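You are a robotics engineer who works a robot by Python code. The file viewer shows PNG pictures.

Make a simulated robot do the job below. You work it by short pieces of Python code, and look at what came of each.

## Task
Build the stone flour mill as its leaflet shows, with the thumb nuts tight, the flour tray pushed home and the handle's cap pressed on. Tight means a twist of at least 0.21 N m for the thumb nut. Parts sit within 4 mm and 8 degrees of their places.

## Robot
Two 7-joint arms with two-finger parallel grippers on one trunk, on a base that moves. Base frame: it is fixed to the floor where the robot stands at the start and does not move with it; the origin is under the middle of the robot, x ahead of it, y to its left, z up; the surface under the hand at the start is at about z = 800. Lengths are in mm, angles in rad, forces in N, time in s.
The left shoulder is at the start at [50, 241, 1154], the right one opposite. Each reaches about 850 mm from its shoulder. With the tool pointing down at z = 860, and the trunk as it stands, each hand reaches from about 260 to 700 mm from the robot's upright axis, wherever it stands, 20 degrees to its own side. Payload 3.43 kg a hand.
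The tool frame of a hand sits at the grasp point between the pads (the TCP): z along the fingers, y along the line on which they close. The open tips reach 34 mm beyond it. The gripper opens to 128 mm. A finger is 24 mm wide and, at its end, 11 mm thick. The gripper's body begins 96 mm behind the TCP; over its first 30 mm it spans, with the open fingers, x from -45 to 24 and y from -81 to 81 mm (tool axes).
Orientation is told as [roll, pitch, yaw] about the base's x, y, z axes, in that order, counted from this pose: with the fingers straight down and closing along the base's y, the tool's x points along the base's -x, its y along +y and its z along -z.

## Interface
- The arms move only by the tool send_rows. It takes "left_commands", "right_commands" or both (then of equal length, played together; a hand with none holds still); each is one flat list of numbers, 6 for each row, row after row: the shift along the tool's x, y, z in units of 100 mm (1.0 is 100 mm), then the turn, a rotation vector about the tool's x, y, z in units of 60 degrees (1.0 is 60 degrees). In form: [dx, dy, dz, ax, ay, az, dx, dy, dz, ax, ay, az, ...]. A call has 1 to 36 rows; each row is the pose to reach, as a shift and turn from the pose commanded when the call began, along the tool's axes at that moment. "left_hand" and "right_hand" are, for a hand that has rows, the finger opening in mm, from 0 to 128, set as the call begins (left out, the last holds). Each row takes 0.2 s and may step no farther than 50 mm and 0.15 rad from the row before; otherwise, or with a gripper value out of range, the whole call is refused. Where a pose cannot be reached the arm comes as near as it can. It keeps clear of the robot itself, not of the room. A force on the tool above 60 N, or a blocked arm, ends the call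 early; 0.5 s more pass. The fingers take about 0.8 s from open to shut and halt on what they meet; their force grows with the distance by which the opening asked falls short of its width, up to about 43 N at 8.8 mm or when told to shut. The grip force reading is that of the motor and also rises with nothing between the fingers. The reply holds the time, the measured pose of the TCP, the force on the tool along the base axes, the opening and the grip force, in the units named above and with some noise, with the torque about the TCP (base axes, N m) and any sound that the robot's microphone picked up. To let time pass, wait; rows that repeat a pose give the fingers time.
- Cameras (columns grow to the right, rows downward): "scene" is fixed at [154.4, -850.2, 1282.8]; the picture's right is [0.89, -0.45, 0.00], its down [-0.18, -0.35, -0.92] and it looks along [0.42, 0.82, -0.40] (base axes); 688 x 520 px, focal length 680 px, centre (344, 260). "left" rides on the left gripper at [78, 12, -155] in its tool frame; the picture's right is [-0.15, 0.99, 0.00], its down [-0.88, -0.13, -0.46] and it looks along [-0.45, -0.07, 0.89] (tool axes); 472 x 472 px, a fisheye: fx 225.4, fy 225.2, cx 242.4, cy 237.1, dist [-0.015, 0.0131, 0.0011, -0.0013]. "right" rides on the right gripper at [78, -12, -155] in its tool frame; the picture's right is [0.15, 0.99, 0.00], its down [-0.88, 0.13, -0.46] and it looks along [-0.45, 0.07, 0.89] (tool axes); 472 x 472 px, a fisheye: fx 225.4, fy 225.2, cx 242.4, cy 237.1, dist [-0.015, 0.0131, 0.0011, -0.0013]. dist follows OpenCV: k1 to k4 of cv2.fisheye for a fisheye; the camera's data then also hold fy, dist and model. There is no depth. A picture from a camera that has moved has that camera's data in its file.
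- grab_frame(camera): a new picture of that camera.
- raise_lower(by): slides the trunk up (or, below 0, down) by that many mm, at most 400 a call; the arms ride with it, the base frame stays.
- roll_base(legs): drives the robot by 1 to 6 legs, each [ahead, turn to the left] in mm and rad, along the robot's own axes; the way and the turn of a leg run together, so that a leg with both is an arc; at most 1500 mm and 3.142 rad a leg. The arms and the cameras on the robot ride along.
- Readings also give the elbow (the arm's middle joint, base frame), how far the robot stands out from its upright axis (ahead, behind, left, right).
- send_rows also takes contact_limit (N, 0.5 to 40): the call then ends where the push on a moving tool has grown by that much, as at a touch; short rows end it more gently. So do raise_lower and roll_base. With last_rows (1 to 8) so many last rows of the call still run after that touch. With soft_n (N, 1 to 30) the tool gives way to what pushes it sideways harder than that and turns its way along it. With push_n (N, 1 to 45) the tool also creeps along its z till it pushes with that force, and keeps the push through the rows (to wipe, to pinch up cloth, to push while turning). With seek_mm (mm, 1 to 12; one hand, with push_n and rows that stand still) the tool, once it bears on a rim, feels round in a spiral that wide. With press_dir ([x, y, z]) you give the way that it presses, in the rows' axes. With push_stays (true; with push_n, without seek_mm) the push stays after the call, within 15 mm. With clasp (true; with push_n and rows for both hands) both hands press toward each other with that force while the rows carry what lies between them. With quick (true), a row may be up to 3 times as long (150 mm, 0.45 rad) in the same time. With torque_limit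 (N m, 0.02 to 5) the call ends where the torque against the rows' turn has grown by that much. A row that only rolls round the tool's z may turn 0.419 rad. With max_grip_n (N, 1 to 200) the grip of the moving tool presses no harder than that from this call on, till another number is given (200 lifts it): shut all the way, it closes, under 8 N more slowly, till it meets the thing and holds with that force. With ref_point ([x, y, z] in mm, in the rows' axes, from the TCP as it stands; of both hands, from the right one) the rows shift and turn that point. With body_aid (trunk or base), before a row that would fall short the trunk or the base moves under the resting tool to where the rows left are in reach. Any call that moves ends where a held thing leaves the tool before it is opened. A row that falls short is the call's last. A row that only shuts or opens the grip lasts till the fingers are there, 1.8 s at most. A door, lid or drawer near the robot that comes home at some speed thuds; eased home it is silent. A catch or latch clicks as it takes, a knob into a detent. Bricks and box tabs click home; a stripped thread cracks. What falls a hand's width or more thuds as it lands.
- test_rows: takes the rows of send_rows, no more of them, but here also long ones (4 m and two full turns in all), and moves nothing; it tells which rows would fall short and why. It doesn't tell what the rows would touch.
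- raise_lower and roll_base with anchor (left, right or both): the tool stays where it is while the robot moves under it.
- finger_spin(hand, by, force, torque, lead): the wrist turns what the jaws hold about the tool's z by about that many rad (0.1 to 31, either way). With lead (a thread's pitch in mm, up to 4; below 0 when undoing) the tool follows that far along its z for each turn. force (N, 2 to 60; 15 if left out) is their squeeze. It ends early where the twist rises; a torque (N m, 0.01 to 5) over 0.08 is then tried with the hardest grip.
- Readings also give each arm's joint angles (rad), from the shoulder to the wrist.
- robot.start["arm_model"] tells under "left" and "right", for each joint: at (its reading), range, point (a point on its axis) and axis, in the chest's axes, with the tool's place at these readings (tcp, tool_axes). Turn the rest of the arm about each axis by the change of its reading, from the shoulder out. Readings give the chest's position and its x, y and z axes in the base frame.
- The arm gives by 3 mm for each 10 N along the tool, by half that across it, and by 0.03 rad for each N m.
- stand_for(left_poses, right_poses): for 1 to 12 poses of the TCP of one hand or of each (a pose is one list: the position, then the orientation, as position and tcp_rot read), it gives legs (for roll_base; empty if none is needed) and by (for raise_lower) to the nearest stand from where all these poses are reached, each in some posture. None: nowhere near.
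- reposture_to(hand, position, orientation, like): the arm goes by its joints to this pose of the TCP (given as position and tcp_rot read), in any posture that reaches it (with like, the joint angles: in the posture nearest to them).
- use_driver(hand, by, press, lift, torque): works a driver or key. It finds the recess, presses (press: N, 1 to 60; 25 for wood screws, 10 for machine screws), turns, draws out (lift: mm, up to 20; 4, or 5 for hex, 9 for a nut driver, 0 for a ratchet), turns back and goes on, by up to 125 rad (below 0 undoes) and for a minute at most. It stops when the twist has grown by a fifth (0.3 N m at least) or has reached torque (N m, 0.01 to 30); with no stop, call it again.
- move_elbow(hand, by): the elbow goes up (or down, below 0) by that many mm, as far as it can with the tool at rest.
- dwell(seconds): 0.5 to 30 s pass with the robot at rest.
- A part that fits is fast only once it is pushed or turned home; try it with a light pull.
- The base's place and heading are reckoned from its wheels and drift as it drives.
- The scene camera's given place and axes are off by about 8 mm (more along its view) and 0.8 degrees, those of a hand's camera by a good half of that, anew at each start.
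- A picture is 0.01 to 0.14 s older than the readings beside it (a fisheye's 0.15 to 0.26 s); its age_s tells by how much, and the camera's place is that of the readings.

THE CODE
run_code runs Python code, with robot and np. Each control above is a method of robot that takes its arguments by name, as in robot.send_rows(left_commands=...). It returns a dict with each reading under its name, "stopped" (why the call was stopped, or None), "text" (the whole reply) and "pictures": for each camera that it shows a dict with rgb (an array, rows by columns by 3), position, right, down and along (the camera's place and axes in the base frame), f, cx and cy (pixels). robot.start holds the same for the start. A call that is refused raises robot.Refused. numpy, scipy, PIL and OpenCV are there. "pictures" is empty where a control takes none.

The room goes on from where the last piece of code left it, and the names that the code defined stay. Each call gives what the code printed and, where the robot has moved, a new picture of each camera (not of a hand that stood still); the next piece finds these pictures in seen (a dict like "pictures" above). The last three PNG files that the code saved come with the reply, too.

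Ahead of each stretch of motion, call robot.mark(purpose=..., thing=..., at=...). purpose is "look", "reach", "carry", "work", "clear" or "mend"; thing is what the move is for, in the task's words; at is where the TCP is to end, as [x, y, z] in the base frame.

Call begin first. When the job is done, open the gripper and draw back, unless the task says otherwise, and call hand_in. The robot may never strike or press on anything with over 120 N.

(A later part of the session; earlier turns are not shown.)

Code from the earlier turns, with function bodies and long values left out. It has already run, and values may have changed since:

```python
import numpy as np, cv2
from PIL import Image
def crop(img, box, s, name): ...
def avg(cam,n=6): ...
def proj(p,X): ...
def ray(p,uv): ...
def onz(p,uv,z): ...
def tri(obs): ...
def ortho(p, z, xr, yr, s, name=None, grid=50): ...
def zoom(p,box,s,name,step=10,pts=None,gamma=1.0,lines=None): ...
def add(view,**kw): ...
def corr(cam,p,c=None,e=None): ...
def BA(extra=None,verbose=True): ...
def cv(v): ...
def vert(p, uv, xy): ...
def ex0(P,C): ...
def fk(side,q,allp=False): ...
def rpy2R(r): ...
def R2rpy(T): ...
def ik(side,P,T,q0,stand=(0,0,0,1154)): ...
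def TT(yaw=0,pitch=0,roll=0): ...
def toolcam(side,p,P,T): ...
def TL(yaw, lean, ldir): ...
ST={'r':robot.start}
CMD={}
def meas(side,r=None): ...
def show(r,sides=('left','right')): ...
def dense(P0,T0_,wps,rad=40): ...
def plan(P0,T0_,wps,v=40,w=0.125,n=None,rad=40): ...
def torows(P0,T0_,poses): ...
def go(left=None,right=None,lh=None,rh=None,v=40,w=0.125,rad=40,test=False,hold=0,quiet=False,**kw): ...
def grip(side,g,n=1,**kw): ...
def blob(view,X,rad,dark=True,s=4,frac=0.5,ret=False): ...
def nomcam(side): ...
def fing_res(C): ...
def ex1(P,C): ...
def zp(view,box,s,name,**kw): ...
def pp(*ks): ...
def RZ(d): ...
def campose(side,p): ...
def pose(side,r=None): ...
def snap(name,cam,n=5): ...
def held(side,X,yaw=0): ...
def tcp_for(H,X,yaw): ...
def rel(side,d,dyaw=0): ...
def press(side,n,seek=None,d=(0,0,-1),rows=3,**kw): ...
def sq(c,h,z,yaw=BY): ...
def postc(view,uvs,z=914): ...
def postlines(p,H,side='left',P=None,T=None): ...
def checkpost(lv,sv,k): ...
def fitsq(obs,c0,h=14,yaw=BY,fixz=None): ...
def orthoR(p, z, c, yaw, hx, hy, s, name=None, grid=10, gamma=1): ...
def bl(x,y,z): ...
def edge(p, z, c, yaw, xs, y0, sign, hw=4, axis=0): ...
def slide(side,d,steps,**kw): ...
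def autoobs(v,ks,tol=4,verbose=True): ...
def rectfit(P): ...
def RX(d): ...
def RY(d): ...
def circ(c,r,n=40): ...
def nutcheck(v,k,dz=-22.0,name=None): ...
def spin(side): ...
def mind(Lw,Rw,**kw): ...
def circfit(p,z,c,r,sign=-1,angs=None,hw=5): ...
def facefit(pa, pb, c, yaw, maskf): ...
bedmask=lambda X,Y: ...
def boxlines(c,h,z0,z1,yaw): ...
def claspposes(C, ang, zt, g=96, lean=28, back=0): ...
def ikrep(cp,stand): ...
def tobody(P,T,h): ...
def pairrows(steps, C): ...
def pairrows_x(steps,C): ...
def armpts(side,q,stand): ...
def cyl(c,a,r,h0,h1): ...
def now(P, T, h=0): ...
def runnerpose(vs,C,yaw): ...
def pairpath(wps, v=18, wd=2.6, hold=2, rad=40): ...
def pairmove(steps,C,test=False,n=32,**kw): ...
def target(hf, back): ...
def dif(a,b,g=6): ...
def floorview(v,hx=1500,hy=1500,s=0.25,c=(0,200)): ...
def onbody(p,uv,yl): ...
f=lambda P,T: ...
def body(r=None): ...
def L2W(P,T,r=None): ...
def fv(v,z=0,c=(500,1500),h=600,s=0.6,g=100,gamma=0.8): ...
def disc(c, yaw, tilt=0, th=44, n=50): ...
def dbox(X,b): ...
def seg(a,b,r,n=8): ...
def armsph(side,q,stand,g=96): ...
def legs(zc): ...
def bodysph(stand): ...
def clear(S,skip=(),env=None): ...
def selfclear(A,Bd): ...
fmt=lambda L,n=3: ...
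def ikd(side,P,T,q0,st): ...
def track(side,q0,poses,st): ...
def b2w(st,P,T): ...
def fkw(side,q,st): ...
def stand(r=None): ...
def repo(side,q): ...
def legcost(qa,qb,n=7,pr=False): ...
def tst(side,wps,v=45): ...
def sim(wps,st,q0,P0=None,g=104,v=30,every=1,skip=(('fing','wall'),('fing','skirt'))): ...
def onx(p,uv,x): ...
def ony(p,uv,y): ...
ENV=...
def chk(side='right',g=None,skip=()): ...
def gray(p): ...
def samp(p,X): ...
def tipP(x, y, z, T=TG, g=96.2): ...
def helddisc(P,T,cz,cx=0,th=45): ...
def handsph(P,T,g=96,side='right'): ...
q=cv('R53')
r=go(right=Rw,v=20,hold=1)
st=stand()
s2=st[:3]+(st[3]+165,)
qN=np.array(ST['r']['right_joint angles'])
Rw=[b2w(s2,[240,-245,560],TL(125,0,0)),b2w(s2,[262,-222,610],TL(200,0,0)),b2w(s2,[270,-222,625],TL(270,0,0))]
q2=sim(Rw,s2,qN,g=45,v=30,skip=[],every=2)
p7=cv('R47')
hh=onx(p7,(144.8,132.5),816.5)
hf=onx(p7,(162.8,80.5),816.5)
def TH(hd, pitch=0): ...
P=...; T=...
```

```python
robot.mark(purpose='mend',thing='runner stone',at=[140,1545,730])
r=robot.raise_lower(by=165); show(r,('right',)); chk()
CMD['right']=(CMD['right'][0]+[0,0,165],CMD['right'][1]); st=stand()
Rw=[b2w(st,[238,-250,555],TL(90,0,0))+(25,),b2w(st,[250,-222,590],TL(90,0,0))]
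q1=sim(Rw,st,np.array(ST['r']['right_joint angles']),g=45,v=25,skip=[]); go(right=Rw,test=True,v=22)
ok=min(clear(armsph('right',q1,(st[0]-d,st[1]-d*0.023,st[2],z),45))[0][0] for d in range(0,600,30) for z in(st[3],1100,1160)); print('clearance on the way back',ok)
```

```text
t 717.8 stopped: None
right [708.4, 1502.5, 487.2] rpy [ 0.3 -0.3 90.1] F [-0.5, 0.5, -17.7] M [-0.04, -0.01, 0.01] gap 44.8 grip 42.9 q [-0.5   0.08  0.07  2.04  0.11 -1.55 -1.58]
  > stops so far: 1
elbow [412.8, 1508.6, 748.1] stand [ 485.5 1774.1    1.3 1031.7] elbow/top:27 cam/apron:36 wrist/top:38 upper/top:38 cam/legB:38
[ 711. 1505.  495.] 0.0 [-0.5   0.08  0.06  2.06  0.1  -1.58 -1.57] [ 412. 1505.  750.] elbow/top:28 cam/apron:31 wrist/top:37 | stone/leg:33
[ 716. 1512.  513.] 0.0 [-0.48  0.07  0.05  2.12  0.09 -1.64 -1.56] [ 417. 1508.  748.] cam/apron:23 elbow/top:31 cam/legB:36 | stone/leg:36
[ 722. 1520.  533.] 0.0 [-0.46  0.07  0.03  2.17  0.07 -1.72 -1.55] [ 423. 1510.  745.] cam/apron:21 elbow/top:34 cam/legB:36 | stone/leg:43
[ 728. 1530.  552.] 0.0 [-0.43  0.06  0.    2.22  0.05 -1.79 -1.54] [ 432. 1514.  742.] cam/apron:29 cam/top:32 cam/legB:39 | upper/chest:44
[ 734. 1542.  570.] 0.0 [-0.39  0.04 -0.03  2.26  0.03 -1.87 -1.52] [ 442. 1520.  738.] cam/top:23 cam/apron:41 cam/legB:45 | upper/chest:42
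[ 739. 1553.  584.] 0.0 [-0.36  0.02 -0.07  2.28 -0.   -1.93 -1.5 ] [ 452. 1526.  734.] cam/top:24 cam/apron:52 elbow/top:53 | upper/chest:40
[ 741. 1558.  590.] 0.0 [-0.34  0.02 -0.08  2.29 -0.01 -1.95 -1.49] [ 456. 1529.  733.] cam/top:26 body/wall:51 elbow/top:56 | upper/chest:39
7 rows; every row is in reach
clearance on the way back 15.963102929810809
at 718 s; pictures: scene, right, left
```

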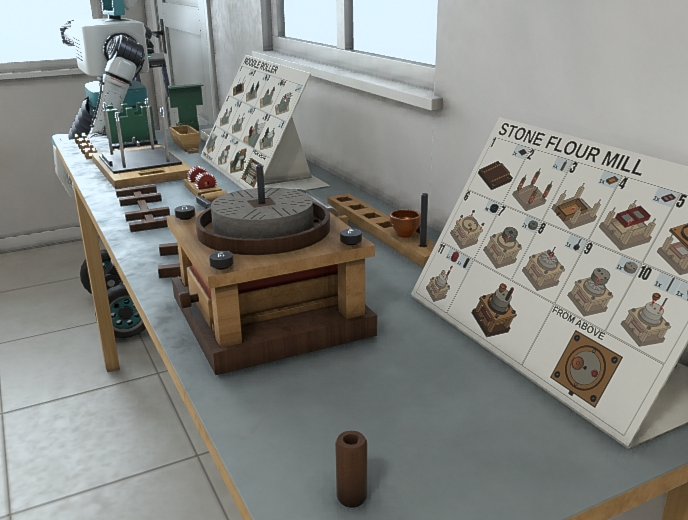

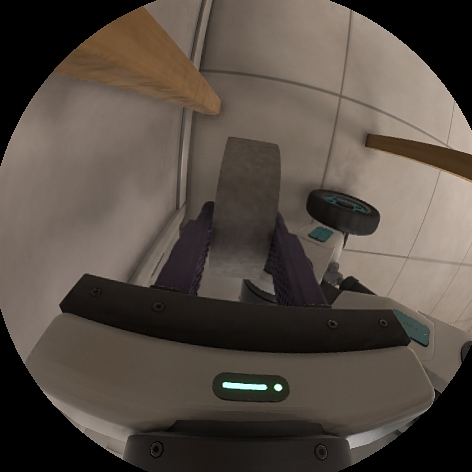

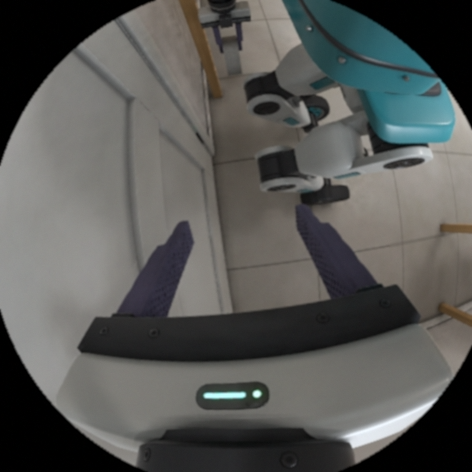

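```python
Rw=[b2w(st,[243,-248,550],TL(90,0,0))+(25,),b2w(st,[268,-218,578],TL(90,0,0))]
go(right=Rw,test=True,v=22)
r=go(right=Rw,v=22); chk()
r=robot.raise_lower(by=128); show(r,('right',)); chk()
c=min(clear(armsph('right',np.array(r['right_joint angles']),(st[0]-d,st[1]-d*0.023,st[2],1160),45))[0][0] for d in range(0,640,20)); print(c)
if c>10 and not r['stopped']:
    robot.mark(purpose='carry',thing='runner stone',at=[-370,-270,706])
    r=robot.roll_base(legs=[[-635,0],[0,-np.radians(90+stand()[2])],[1500,0],[260,0]]); show(r); print(stand(),r['robot x, y, heading'])
for s in('left','right'): CMD[s]=pose(s)
snap('R54','right',9); snap('L52','left',9); snap('S50','scene'); P,T=pose('right')
q=cv('R54'); zoom(q,(150,120,330,320),4,'a.png',gamma=0.55,lines=[proj(q,a) for a in helddisc(P,T,63,-1.5)])
```

```text
7 rows; every row is in reach
right err [ 2.5 -0.4  0. ] [ 0.33  0.58 -0.16]
t 720.4 stopped: None
right [760.9, 1561.9, 578.0] rpy [ 0.6 -0.3 91.2] F [-1.4, 1.0, -17.1] M [-0.01, 0.01, -0.01] gap 44.8 grip 43.1 q [-0.27  0.01 -0.08  2.2  -0.   -1.93 -1.48]
  > right joints allow a turn about the tool's z of: [0.175, -2.618]
  > stops so far: 1
elbow [476.9, 1532.2, 729.6] stand [ 485.1 1775.4    1.3 1033.3] body/wall:29 cam/top:34 body/frame:50 wrist/wall:56 cam/legB:57
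t 722.5 stopped: None
right [760.3, 1561.6, 704.9] rpy [ 0.6 -0.3 91.2] F [-0.2, -0.2, -17.6] M [-0.03, -0.01, -0.02] gap 44.8 grip 43.0 q [-0.27  0.01 -0.08  2.2  -0.   -1.94 -1.48]
  > stops so far: 1
elbow [473.8, 1528.9, 857.5] stand [ 485.3 1775.3    1.3 1160.5] body/wall:29 body/frame:51 wrist/wall:57 cam/stuff:59 cam/top:62
29.257462708699336
t 738.7 stopped: None
left [81.4, -235.0, 958.3] rpy [-0.2 23.9 -1.9] F [0.3, 0.6, 0.7] M [0.05, -0.02, -0.02] gap 95.9 grip 0.1 q [ 1.48  1.85 -1.43  2.47 -1.17  1.34 -0.99]
right [-427.3, -252.6, 706.7] rpy [ 0.7 -0.4 -1.8] F [-0.2, -0.5, -18.4] M [-0.01, 0.03, -0.01] gap 44.8 grip 43.4 q [-0.27  0.01 -0.08  2.2  -0.   -1.94 -1.48]
  > stops so far: 1
(-201.1, 11.0, np.float64(-91.61595892694602), 1161.3) [-202.2, 11.0, -1.601]
at 739 s; pictures: scene, right, left, a.png
```

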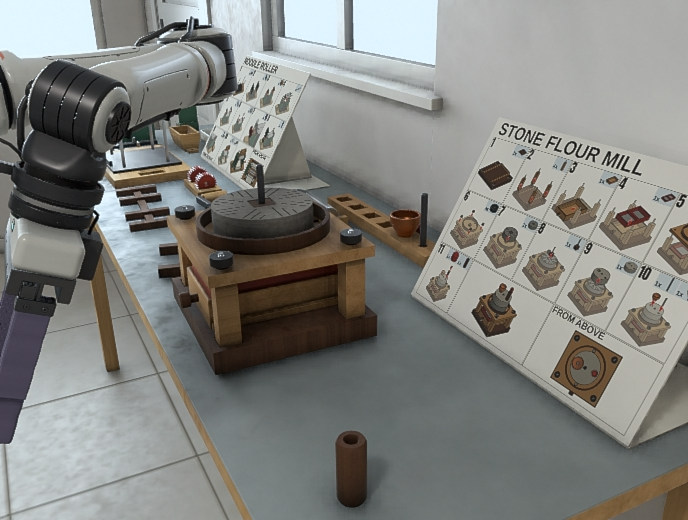

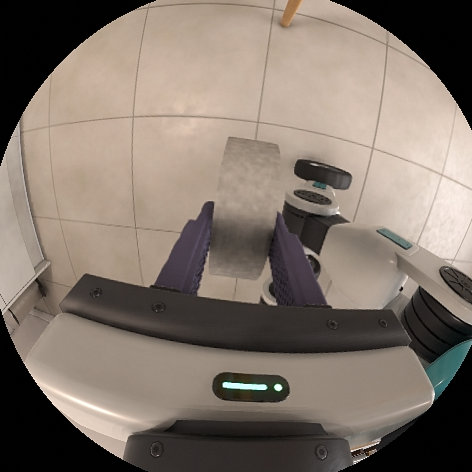

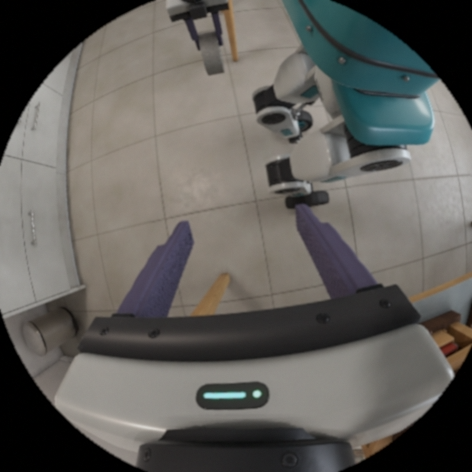

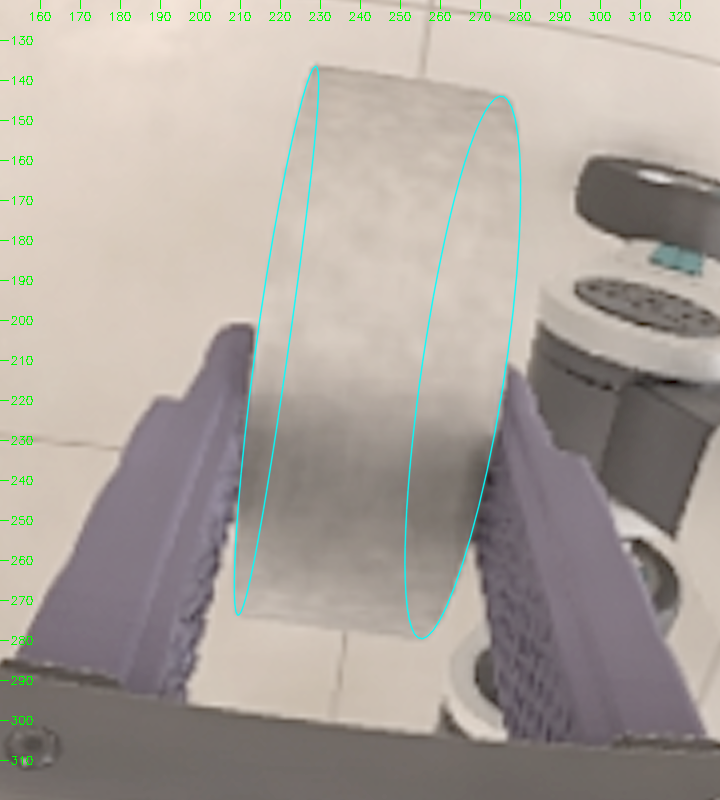

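```python
Image.fromarray(np.hstack([fv('L52',c=(-100,-300),h=900,s=0.42),fv('R54',c=(-100,-300),h=900,s=0.42)])).save('a.png')
def tileline(v,axis,c,ts,hw=40):
    p=cv(v); out=[]
    for t in ts:
        s=np.arange(-hw,hw,0.5); prof=0
        for dt in np.arange(-30,31,6):
            X=np.stack([c+s,0*s+t+dt,0*s] if axis==0 else [0*s+t+dt,c+s,0*s],-1); prof=prof+samp(p,X)
        prof=prof-np.polyval(np.polyfit(s,prof,1),s); w=np.clip(-prof-0.5*(-prof).max(),0,None); out.append(c+(w*s).sum()/w.sum())
    return np.round(out,1)
print('true x0',tileline('L46',0,-10,[400,600,850]),'x-1',tileline('L46',0,-495,[-100,100,400,600]),'y0',tileline('L46',1,275,[-400,-200,300,600]),'y-1',tileline('L46',1,-212,[-700,-400,-300]))
print('R0 x0',tileline('R0',0,-10,[-500,-400,400,500]))
```

```text
true x0 [-6.2 -6.8 -7.8] x-1 [-494.4 -493.3 -494.9 -496. ] y0 [268.3 269.  271.5 273.2] y-1 [-223.5 -222.6 -222.1]
R0 x0 [-5.8 -6.2 -9.1 -9.5]
at 739 s; pictures: a.png
```

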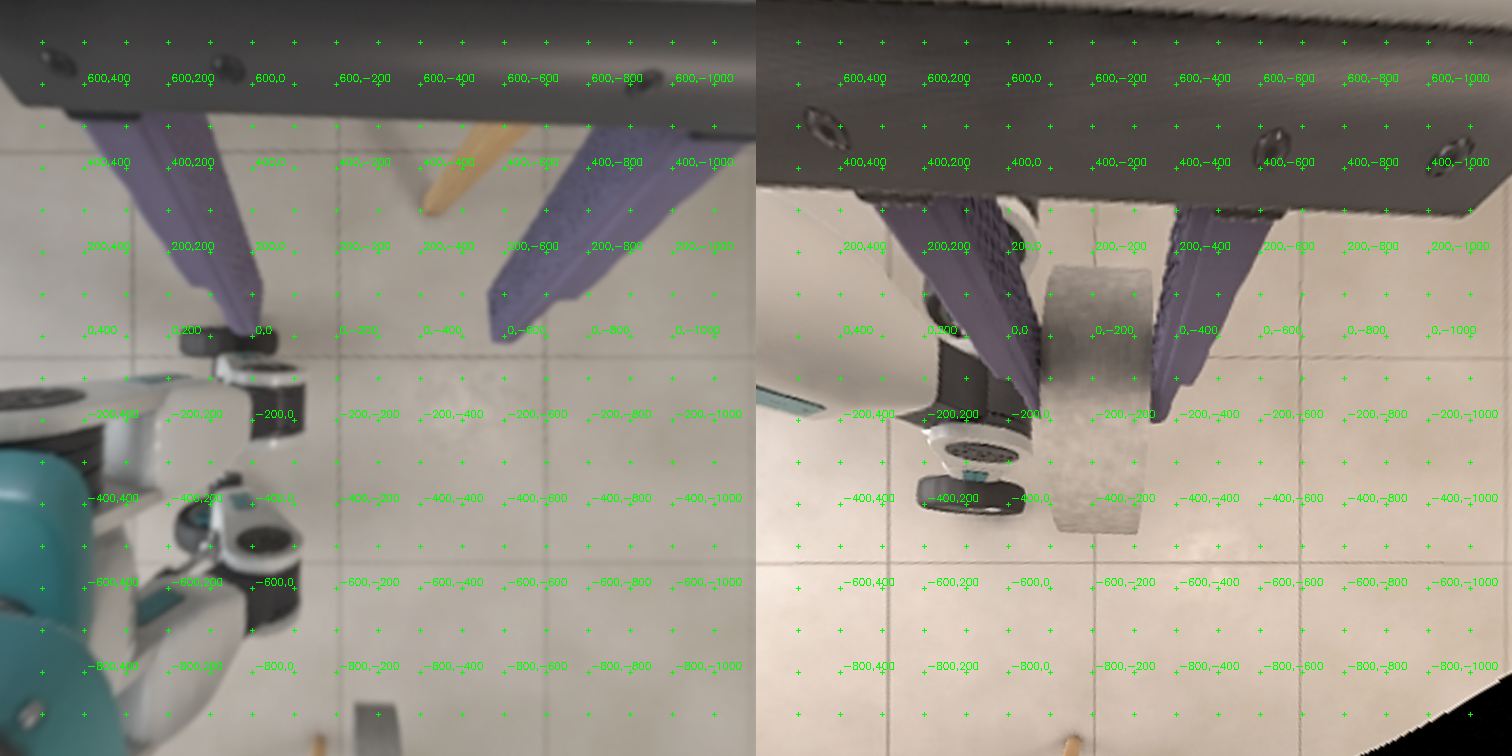

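```python
st=stand(); qN=np.array(ST['r']['right_joint angles'])
OFF=np.array([43.,-17,0]); ENV={'top':([300,-480,772],[900,1413,800]),'mill':([335,-115,800],[590,145,960]),'bed':([393,-55,900],[533,86,980]),'floor':([-3000,-3000,-100],[3000,3000,0]),'cab':([-3000,-2000,0],[3000,-1200,2000])}
for z in(600,560,520,480):
    Rw=[b2w(st,[320,-235,z+40],TL(70,0,0)),b2w(st,[345,-240,z],TL(20,0,0)),b2w(st,[345,-240,z],TL(-30,0,0)),b2w(st,[360,-235,z+30],TL(-90,0,0))]
    print(z,end=' '); go(right=Rw,test=True,v=30,w=0.13)
```

```text
600 26 rows; every row is in reach
560 27 rows; every row is in reach
520 28 rows; every row is in reach
480 29 rows; every row is in reach
at 739 s; pictures: scene
```

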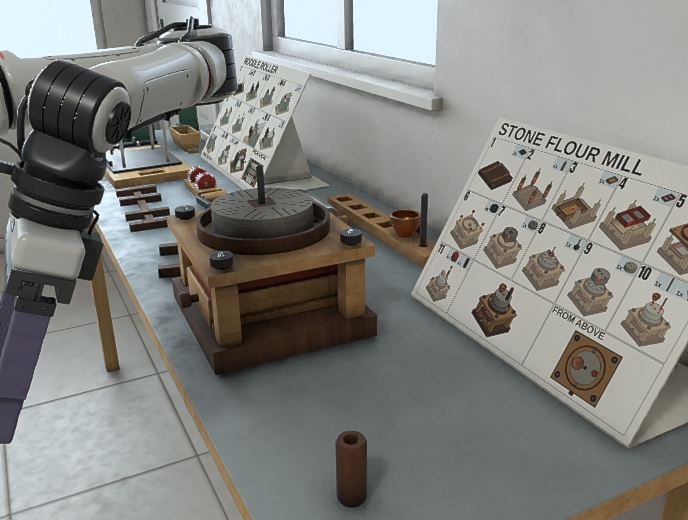

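```python
R1=[b2w(st,[330,-238,635],TL(70,0,0)),b2w(st,[350,-245,600],TL(20,0,0)),b2w(st,[350,-245,600],TL(-30,0,0)),b2w(st,[375,-240,630],TL(-90,0,0))]
q1=sim(R1,st,qN,g=45,v=30,every=4,skip=[])
HD=26
Cl=np.array([620.5,21.5,1072.]); T=TH(HD); Pl=Cl-T@[-1.5,0,63]
R2=[b2w(st,[500,-170,800],TH(10,-50)),b2w(st,[560,-60,1010],TH(22,-10)),b2w(st,Pl,T)]
print(); q2=sim(R2,st,q1,g=45,v=35,every=3,skip=[])
print(); q3=sim([b2w(st,Pl-[0,0,55],T),b2w(st,Pl-[0,0,55]-T[:,2]*70,T)],st,q2,g=45,v=35,every=2,skip=[])
go(right=R1+R2,test=True,v=80,w=0.3)
```

```text
[-430. -261.  699.] 0.0 [-0.26  0.   -0.07  2.16 -0.01 -1.91 -1.46] [-442.   28.  857.] stone/floor:565 stone/top:628 body/top:638 | upper/chest:37
[-449. -314.  631.] 0.0 [-0.12 -0.1   0.08  1.81 -0.09 -1.68 -1.17] [-412.  -16.  853.] stone/floor:497 fing/floor:597 elbow/top:613 | elbow/hip:25
[-454. -326.  610.] 0.0 [-0.06 -0.23  0.21  1.71 -0.21 -1.6  -0.81] [-379.  -35.  858.] stone/floor:477 fing/floor:576 elbow/top:580 | elbow/hip:10
[-456. -332.  601.] 0.0 [-0.   -0.34  0.35  1.66 -0.31 -1.54 -0.43] [-348.  -52.  866.] stone/floor:467 elbow/top:551 upper/top:562 | upper/belly:-11
[-456. -334.  602.] 0.0 [ 0.02 -0.37  0.39  1.66 -0.35 -1.53  0.03] [-339.  -58.  870.] stone/floor:469 elbow/top:542 upper/top:553 | upper/belly:-19
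[-454. -342.  612.] 0.0 [ 0.04 -0.37  0.38  1.66 -0.36 -1.56  0.53] [-339.  -65.  871.] stone/floor:478 elbow/top:542 upper/top:553 | upper/belly:-20
[-452. -353.  626.] 0.0 [ 0.07 -0.37  0.37  1.67 -0.37 -1.6   1.04] [-339.  -75.  872.] stone/floor:492 elbow/top:542 upper/top:553 | upper/belly:-21
[-452. -357.  630.] 0.0 [ 0.08 -0.37  0.37  1.67 -0.38 -1.61  1.19] [-339.  -78.  872.] stone/floor:497 elbow/top:542 upper/top:553 | upper/belly:-21

[-447. -365.  641.] 0.0 [ 0.07 -0.37  0.34  1.71 -0.35 -1.61  1.19] [-339.  -75.  872.] stone/floor:507 elbow/top:542 upper/top:553 | upper/belly:-22
[-416. -424.  720.] 0.0 [ 0.02 -0.37  0.19  1.93 -0.23 -1.53  1.19] [-335.  -61.  872.] elbow/top:539 upper/top:550 fore/top:555 | upper/belly:-22
[-383. -482.  803.] 0.0 [ 0.02 -0.37  0.08  2.05 -0.13 -1.36  1.17] [-333.  -61.  872.] elbow/top:537 upper/top:548 fore/top:553 | upper/belly:-24
[-337. -512.  894.] 0.0 [ 0.02 -0.37 -0.03  2.15 -0.   -1.22  1.15] [-331.  -62.  873.] stone/top:523 elbow/top:535 cam/top:546 | upper/belly:-25
[-289. -540.  986.] 0.0 [ 0.08 -0.37 -0.11  2.16  0.13 -1.02  1.11] [-331.  -77.  875.] stone/top:500 stone/cab:514 cam/top:534 | upper/belly:-27
[-230. -551. 1063.] 0.0 [ 0.16 -0.37 -0.24  2.1   0.16 -0.86  1.14] [-329. -101.  881.] stone/top:484 stone/cab:503 cam/top:512 | upper/belly:-29
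[-222. -552. 1072.] 0.0 [ 0.17 -0.37 -0.25  2.09  0.16 -0.84  1.15] [-328. -104.  882.] stone/top:482 stone/cab:503 cam/top:509 | upper/belly:-29

[-222. -552. 1059.] 0.0 [ 0.15 -0.35 -0.26  2.07  0.18 -0.79  1.15] [-334.  -97.  878.] stone/top:476 cam/top:502 stone/cab:503 | upper/belly:-26
[-235. -523. 1017.] 0.0 [-0.01 -0.26 -0.28  2.13  0.25 -0.68  1.12] [-360.  -52.  863.] stone/top:460 cam/top:496 fing/top:512 | upper/belly:-3
[-251. -488. 1017.] 0.0 [-0.12 -0.21 -0.29  2.26  0.28 -0.7   1.12] [-373.  -18.  859.] stone/top:467 cam/top:511 fing/top:522 | elbow/hip:3
19 rows; every row is in reach
at 739 s; pictures: scene
```

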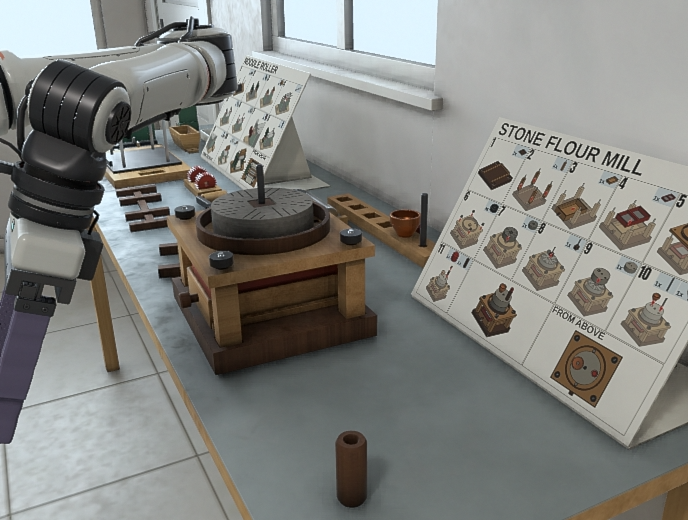

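```python
robot.mark(purpose='carry',thing='runner stone',at=list(np.round(R2[-1][0])))
r=go(right=R1,v=30,w=0.13); chk(); print(fmt(selfclear(armsph('right',np.array(r['right_joint angles']),stand(),45),bodysph(stand())),3))
go(right=R2,test=True,v=30)
q2=sim(R2,stand(),np.array(r['right_joint angles']),g=45,v=35,every=3,skip=[])
```

```text
right err [ 2.8 -0.7 -0.1] [-0.29  0.01  0.38]
t 744.4 stopped: None
right [-448.8, -357.8, 629.9] rpy [  0.3   0.  178.8] F [0.2, -0.3, -17.6] M [0.03, -0.05, 0.0] gap 44.8 grip 43.1 q [ 0.01 -0.05  0.04  1.68 -0.05 -1.68  1.52]
  > right joints allow a turn about the tool's z of: [0.0, -5.585]
  > stops so far: 1
elbow [-428.2, -55.9, 851.0] stand [-201.9   10.8  -91.6 1161.4] stone/floor:498 cam/top:595 fing/floor:598 elbow/top:631 upper/top:642
upper/chest:32 upper/belly:44 elbow/hip:50
20 rows; every row is in reach
[-447. -365.  642.] 0.0 [ 0.01 -0.06  0.03  1.72 -0.05 -1.68  1.52] [-428.  -55.  852.] stone/floor:509 cam/top:591 fing/floor:608 | upper/chest:32
[-416. -424.  721.] 0.0 [-0.   -0.08 -0.03  1.94 -0.04 -1.57  1.49] [-419.  -52.  852.] cam/top:572 stone/floor:592 stone/top:610 | upper/chest:29
[-382. -482.  804.] 0.0 [ 0.02 -0.1  -0.1   2.05 -0.02 -1.38  1.46] [-413.  -60.  854.] cam/top:557 stone/top:567 stone/cab:602 | upper/chest:27
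[-336. -512.  895.] 0.0 [ 0.05 -0.12 -0.17  2.15  0.03 -1.21  1.43] [-404.  -67.  855.] stone/top:523 cam/top:546 stone/cab:551 | upper/chest:25
[-289. -540.  986.] 0.0 [ 0.12 -0.14 -0.24  2.16  0.1  -0.99  1.39] [-397.  -88.  860.] stone/top:500 stone/cab:514 cam/top:534 | upper/belly:20
[-230. -551. 1063.] 0.0 [ 0.21 -0.21 -0.33  2.1   0.1  -0.83  1.37] [-375. -115.  870.] stone/top:484 stone/cab:503 cam/top:512 | upper/belly:5
[-222. -552. 1072.] 0.0 [ 0.22 -0.23 -0.34  2.09  0.1  -0.81  1.37] [-371. -118.  872.] stone/top:482 stone/cab:503 cam/top:509 | upper/belly:3
at 744 s; pictures: scene, right
```

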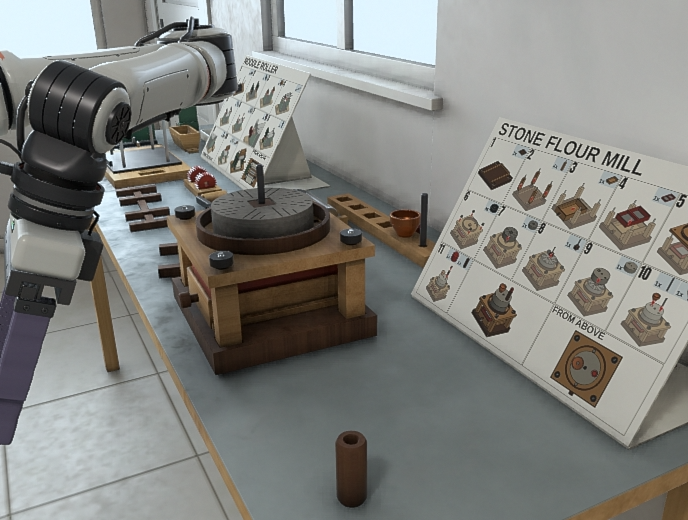

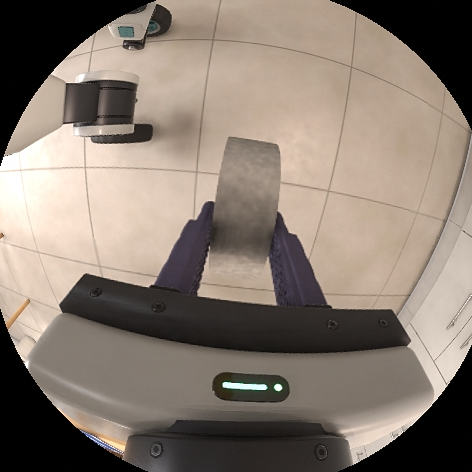

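```python
Lw=[b2w(st,[520,250,1125],TL(90,30,-90))]
go(left=Lw,right=R2,test=True,v=26,w=0.1)
r=go(left=Lw,right=R2,v=26,w=0.1,hold=3); chk(); print(r['right_mean force'])
snap('R55','right',9); snap('L53','left',9); P,T=pose('right'); print('tool z',T[:,2],'tool x',T[:,0])
q=cv('R55'); zoom(q,(150,120,330,320),4,'a.png',gamma=0.7,lines=[proj(q,a) for a in helddisc(P,T,63,-1.5)])
q=cv('L53'); zoom(q,(60,0,360,220),4,'b.png',gamma=0.8,lines=[proj(q,a) for a in helddisc(P,T,63,-1.5)])
```

```text
23 rows; every row is in reach
left err [1.7 1.1 0.6] [-0.1   0.03 -0.16]
right err [ 0.3  0.6 -0.6] [ 0.73  0.58 -0.29]
t 750.7 stopped: None
left [35.8, -514.7, 1125.6] rpy [-0.1 30.  -1.8] F [-0.3, 0.5, -0.1] M [-0.01, -0.01, -0.02] gap 95.9 grip 0.0 q [ 1.75  0.86 -1.29  1.27 -1.1   1.74 -1.  ]
right [-221.5, -551.3, 1071.4] rpy [  89.1   -0.2 -155.9] F [-0.6, 0.3, -18.1] M [1.01, 0.41, 0.02] gap 44.8 grip 42.9 q [ 0.28 -0.09 -0.42  2.1   0.03 -0.84  1.58]
  > left joints allow a turn about the tool's z of: [2.094, -4.189]
  > right joints allow a turn about the tool's z of: [0.0, -6.283]
  > stops so far: 1
elbow [-410.7, -137.4, 869.7] stand [-201.5   10.2  -91.6 1160.7] stone/top:483 stone/cab:504 cam/top:510 fing/top:530 body/top:541
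[-0.06, 0.17, -17.79]
tool z [ 0.40891458 -0.91243732 -0.01571658] tool x [ 0.91252418  0.40900974 -0.00326428]
at 751 s; pictures: scene, right, left, a.png, b.png
```

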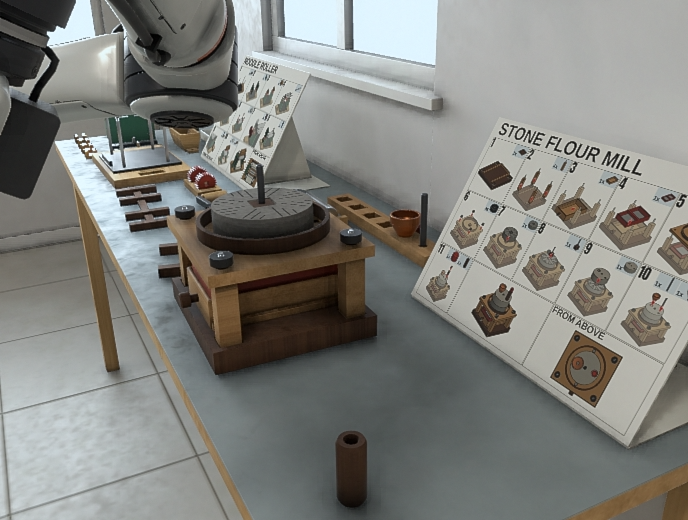

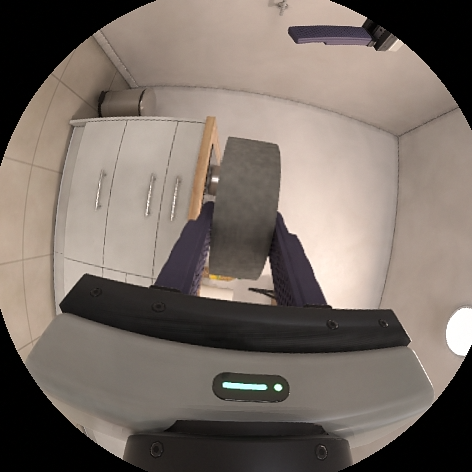

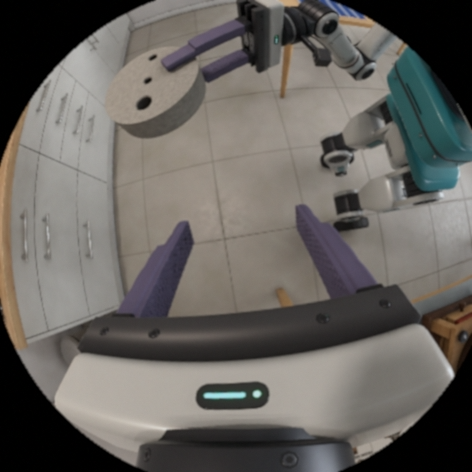

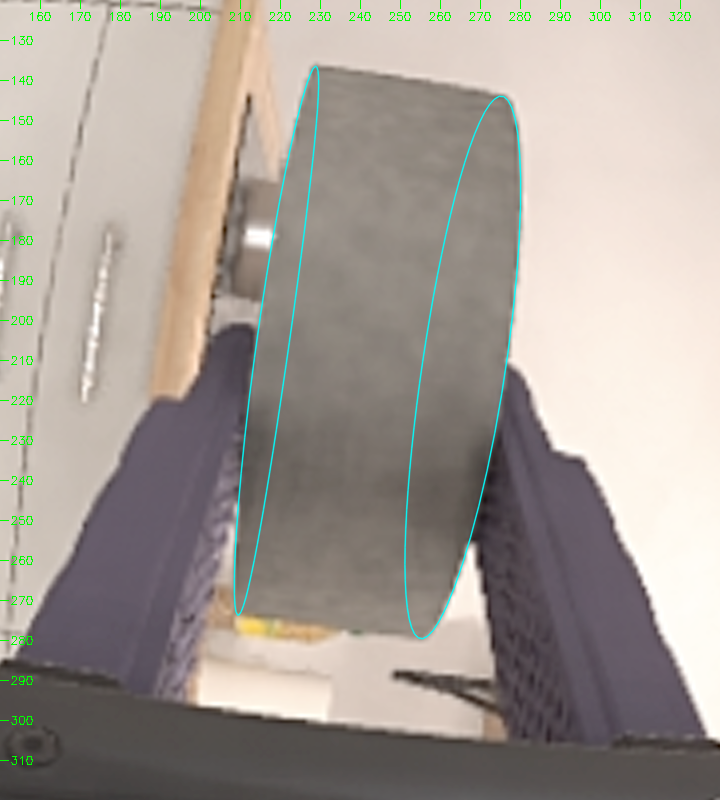

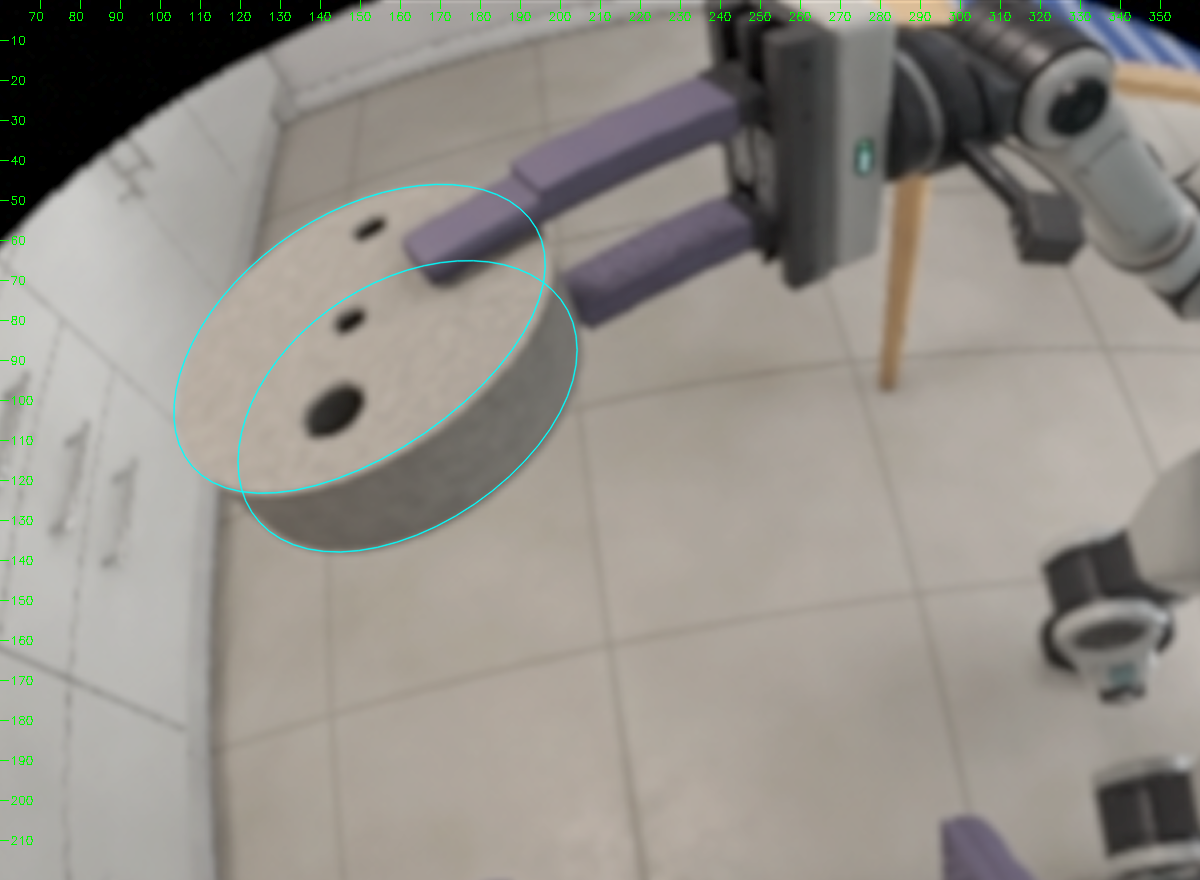

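```python
robot.mark(purpose='carry',thing='runner stone',at=[362,4,1072])
r=robot.roll_base(legs=[[0,1.599]]); show(r); print(stand())
for s in('left','right'): CMD[s]=pose(s)
r=robot.dwell(seconds=0.5); ST['r']=r
snap('R56','right',9); snap('L54','left',9); snap('S51','scene'); P,T=pose('right'); print(P,P+T@[-1.5,0,63],T[:,2],T[:,0])
q=cv('R56'); zoom(q,(100,100,330,330),4,'a.png',gamma=0.7,lines=[proj(q,a) for a in helddisc(P,T,63,-1.5)])
q=cv('L54'); zoom(q,(60,0,360,240),4,'b.png',gamma=0.8,lines=[proj(q,a) for a in helddisc(P,T,63,-1.5)])
zoom(cv('S51'),(150,80,390,300),4,'c.png',gamma=0.8)
```

```text
t 756.4 stopped: None
left [315.5, 269.2, 1125.1] rpy [ 0.1 30.2 90.6] F [0.3, 0.4, 0.4] M [-0.01, 0.01, 0.01] gap 95.9 grip 0.1 q [ 1.75  0.86 -1.29  1.27 -1.1   1.75 -1.  ]
right [361.5, 15.1, 1072.5] rpy [ 89.2  -0.3 -63.3] F [0.7, -0.5, -18.1] M [-0.49, 0.97, -0.01] gap 44.8 grip 43.0 q [ 0.3  -0.04 -0.45  2.1   0.02 -0.84  1.65]
  > stops so far: 1
(-200.4, 12.6, np.float64(0.7849815639693174), 1160.2)
[ 361.69907452   14.15341511 1067.21263562] [ 418.658413     41.07296976 1065.7222201 ] [ 0.8934296   0.44857009 -0.02384184] [-0.44884927  0.8935739  -0.00774696]
at 757 s; pictures: scene, right, left, a.png, b.png, c.png
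```

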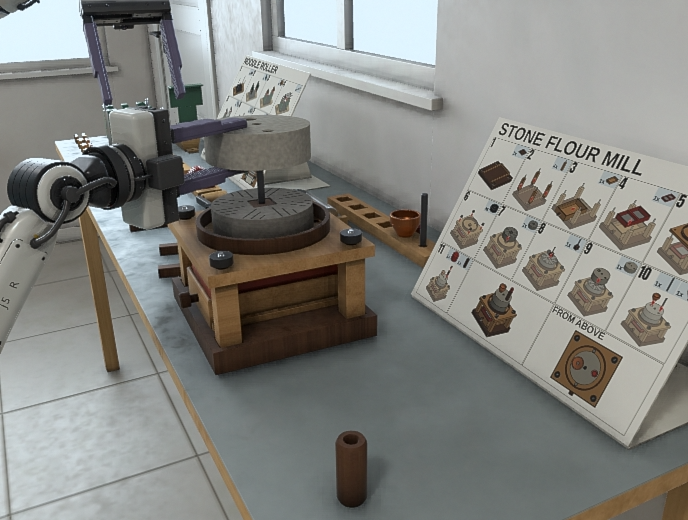

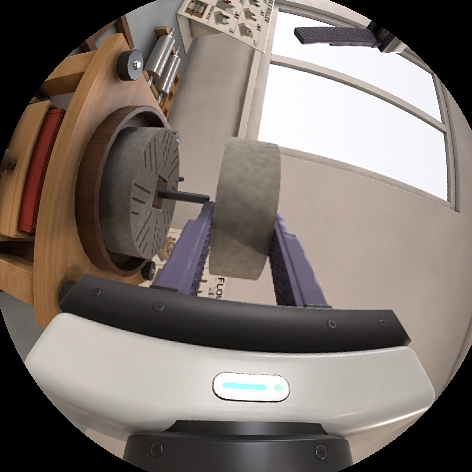

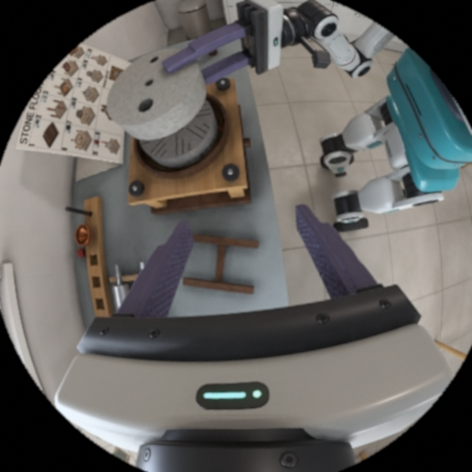

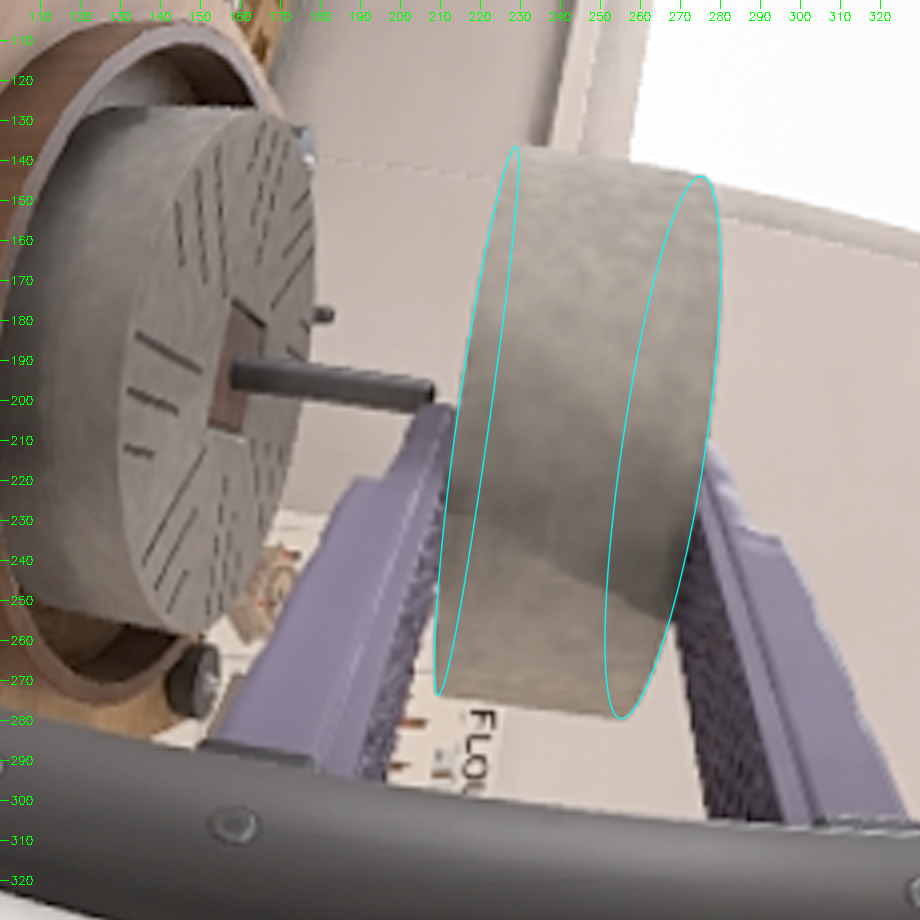

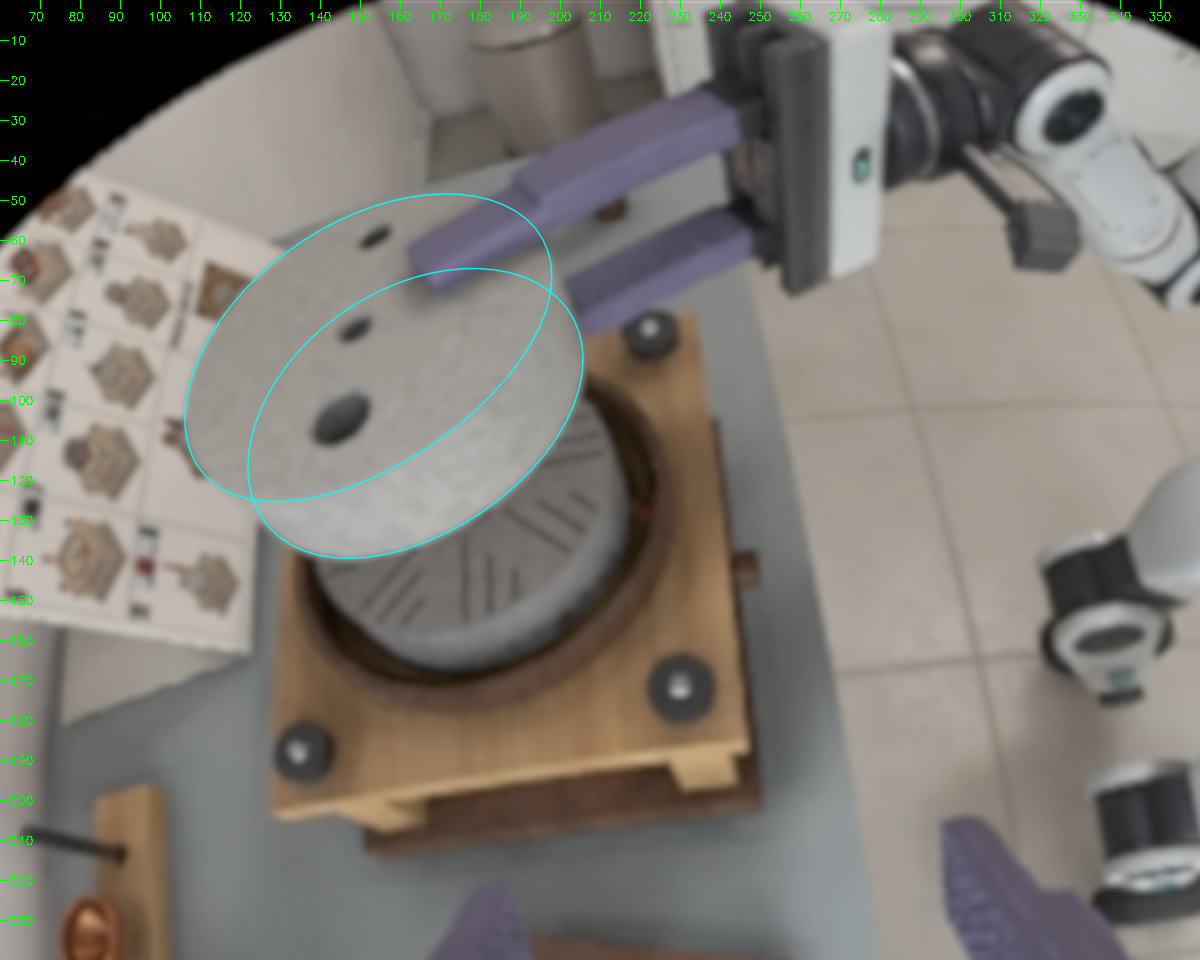

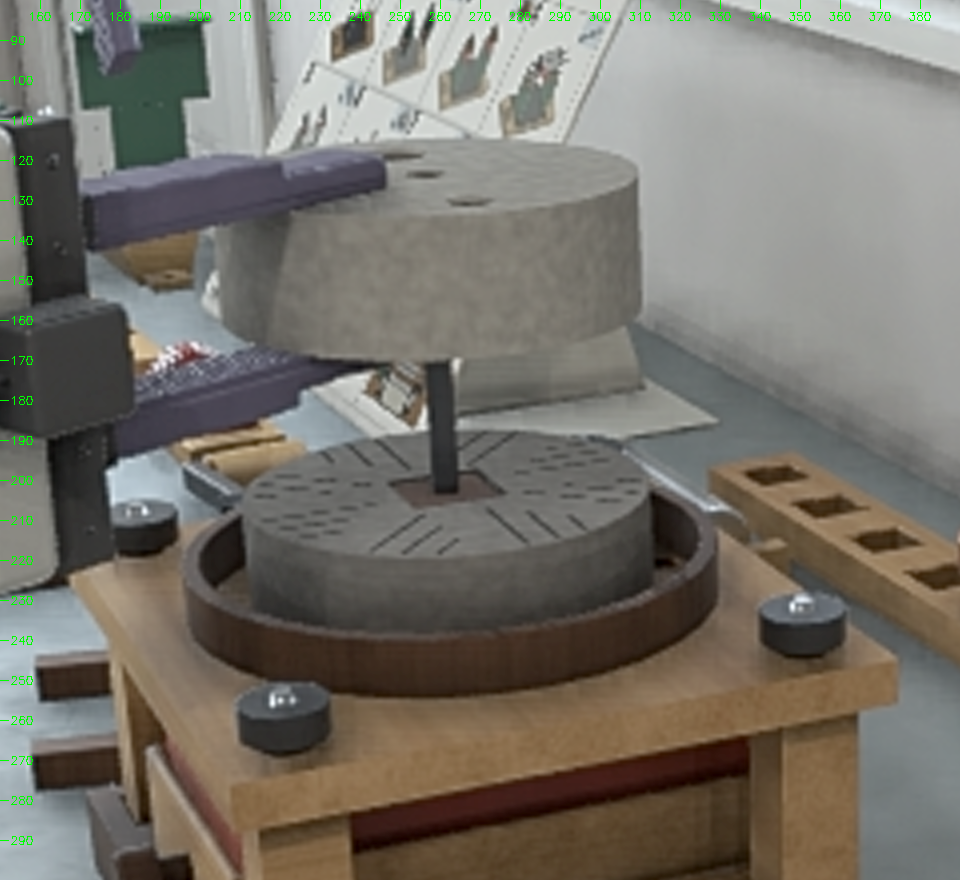

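```python
def centerline(p,A,B,ts,hw=9,dark=True):
    # lateral position (mm, along the camera's horizontal right) of a vertical rod or disc, from its two edges, at heights ts
    v=np.array(A,float)-p['position']; v[2]=0; v/=np.linalg.norm(v); rt=np.array([v[1],-v[0],0]); out=[]
    for z in ts:
        s=np.arange(-hw,hw,0.1); prof=np.mean([samp(p,np.array([A[0],A[1],z+dz])+np.outer(s,rt)) for dz in(-2,-1,0,1,2)],0)
        g=np.convolve(np.gradient(prof),np.ones(7)/7,'same'); g[:6]=0; g[-6:]=0
        e=[]
        for sg in(-1,1):
            h=np.clip(g*sg*(1 if dark else -1),0,None)*(s*sg>0); i=np.argmax(h); w=np.clip(h-0.5*h[i],0,None)*(np.abs(s-s[i])<2); e.append((w*s).sum()/w.sum())
        out.append((round((e[0]+e[1])/2,2),round(e[1]-e[0],1)))
    return rt,out
def discedge(p,C,z,sg,r=70,hw=5):
    v=np.array(C,float)-p['position']; v[2]=0; D=np.linalg.norm(v); v/=D; rt=np.array([v[1],-v[0],0]); r2=r/np.sqrt(1-(r/D)**2)
    s=sg*r2+np.arange(-hw,hw,0.1); uv=[proj(p,np.array([C[0],C[1],z+dz])+np.outer(s,rt)).astype(np.float32) for dz in np.arange(-8,9,2)]
    prof=np.mean([cv2.remap(p['rgb'].astype(np.float32),u[None,:,0],u[None,:,1],cv2.INTER_CUBIC)[0] for u in uv],0)
    g=np.convolve(np.linalg.norm(np.gradient(prof,axis=0),axis=1),np.ones(7)/7,'same'); g[:6]=0; g[-6:]=0; i=np.argmax(g); w=np.clip(g-0.5*g[i],0,None)*(np.abs(s-s[i])<2)
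    return round((w*s).sum()/w.sum()-sg*r2,2)
def align(vr,vs,vl,PINo):
    P,T=pose('right'); Cb=P+T@[-1.5,-22.5,63]; Cm=P+T@[-1.5,0,63]; print('stone bottom centre',np.round(Cb,1),'tilt',np.round(np.degrees([T[2,2],T[2,0]]),2))
    pr,ps,pl=cv(vr),cv(vs),cv(vl)
    rt,o=centerline(pr,PINo,None,[995,1005,1015,1022]); print('R pin',rt,o,'stone edges',[discedge(pr,Cm,Cm[2],s) for s in(-1,1)],'bed',[discedge(pr,PINo,968,s) for s in(-1,1)])
    PT=np.array([462.5,15.3,0]); rs,o2=centerline(ps,PT,None,[990,1000,1012,1020]); print('S pin',rs,o2,'stone edges',[discedge(ps,PT,Cm[2],s,hw=9) for s in(-1,1)],'bed',[discedge(ps,PT,970,s) for s in(-1,1)])
    Ct=P+T@[-1.5,22.5,63]; H={}
    for nm,off,rad in(('c',0,11),('h',50,11),('f',-40,17)):
        H[nm]=blob(vl,Ct+[0,-off,0],rad,ret=True)[1]
    d=H['h']-H['f']; print('L holes',{k:np.round(x,1) for k,x in H.items()},'model',np.round(Ct,1),'yaw',round(np.degrees(np.arctan2(d[1],d[0])),1))
    print('L bed',circfit(pl,979.3,PINo,70,-1,np.arange(10,70,6)),'studs',[np.round(blob(vl,np.array(X)-[43,-17,0],6,dark=False,ret=True)[1],1) for X in((372,-82,956.5),(379,117.5,956.5),(554.6,111.4,956.5))])
    return Cb,rt,rs
PINo=np.array([419.5,32.3,0]); Cb,rt,rs=align('R56','S51','L54',PINo)
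q=cv('R56'); zoom(q,(100,100,260,280),5.5,'a.png',gamma=0.7,lines=[proj(q,circ([PINo[0],PINo[1],z],r)) for z,r in((979.3,70),(959.3,92),(976.8,5),(1028,5))])
```

```text
stone bottom centre [ 418.3   40.7 1043.2] tilt [-1.37 -0.44]
R pin [ 0.0834944  -0.99650825  0.        ] [(np.float64(-0.81), np.float64(9.4)), (np.float64(-1.79), np.float64(7.4)), (np.float64(1.28), np.float64(13.9)), (np.float64(1.07), np.float64(13.5))] stone edges [np.float64(-0.6), np.float64(0.4)] bed [np.float64(0.61), np.float64(3.58)]
S pin [ 0.94316412 -0.33232731  0.        ] [(np.float64(0.41), np.float64(9.4)), (np.float64(0.24), np.float64(9.4)), (np.float64(0.46), np.float64(9.2)), (np.float64(0.07), np.float64(9.6))] stone edges [np.float64(-0.38), np.float64(-0.1)] bed [np.float64(0.7), np.float64(0.18)]
L holes {'c': array([ 418.3,   42.2, 1088.2]), 'h': array([ 415.2,   -8.4, 1088.2]), 'f': array([ 420. ,   83.7, 1088.2])} model [ 419.1   41.5 1088.2] yaw -93.0
L bed (array([419.2 ,  23.86,  77.34]), np.float64(2.99)) studs [array([317.3, -66. , 956.5]), array([335.9, 126.9, 956.5]), array([523.4, 124.8, 956.5])]
at 757 s; pictures: a.png
```

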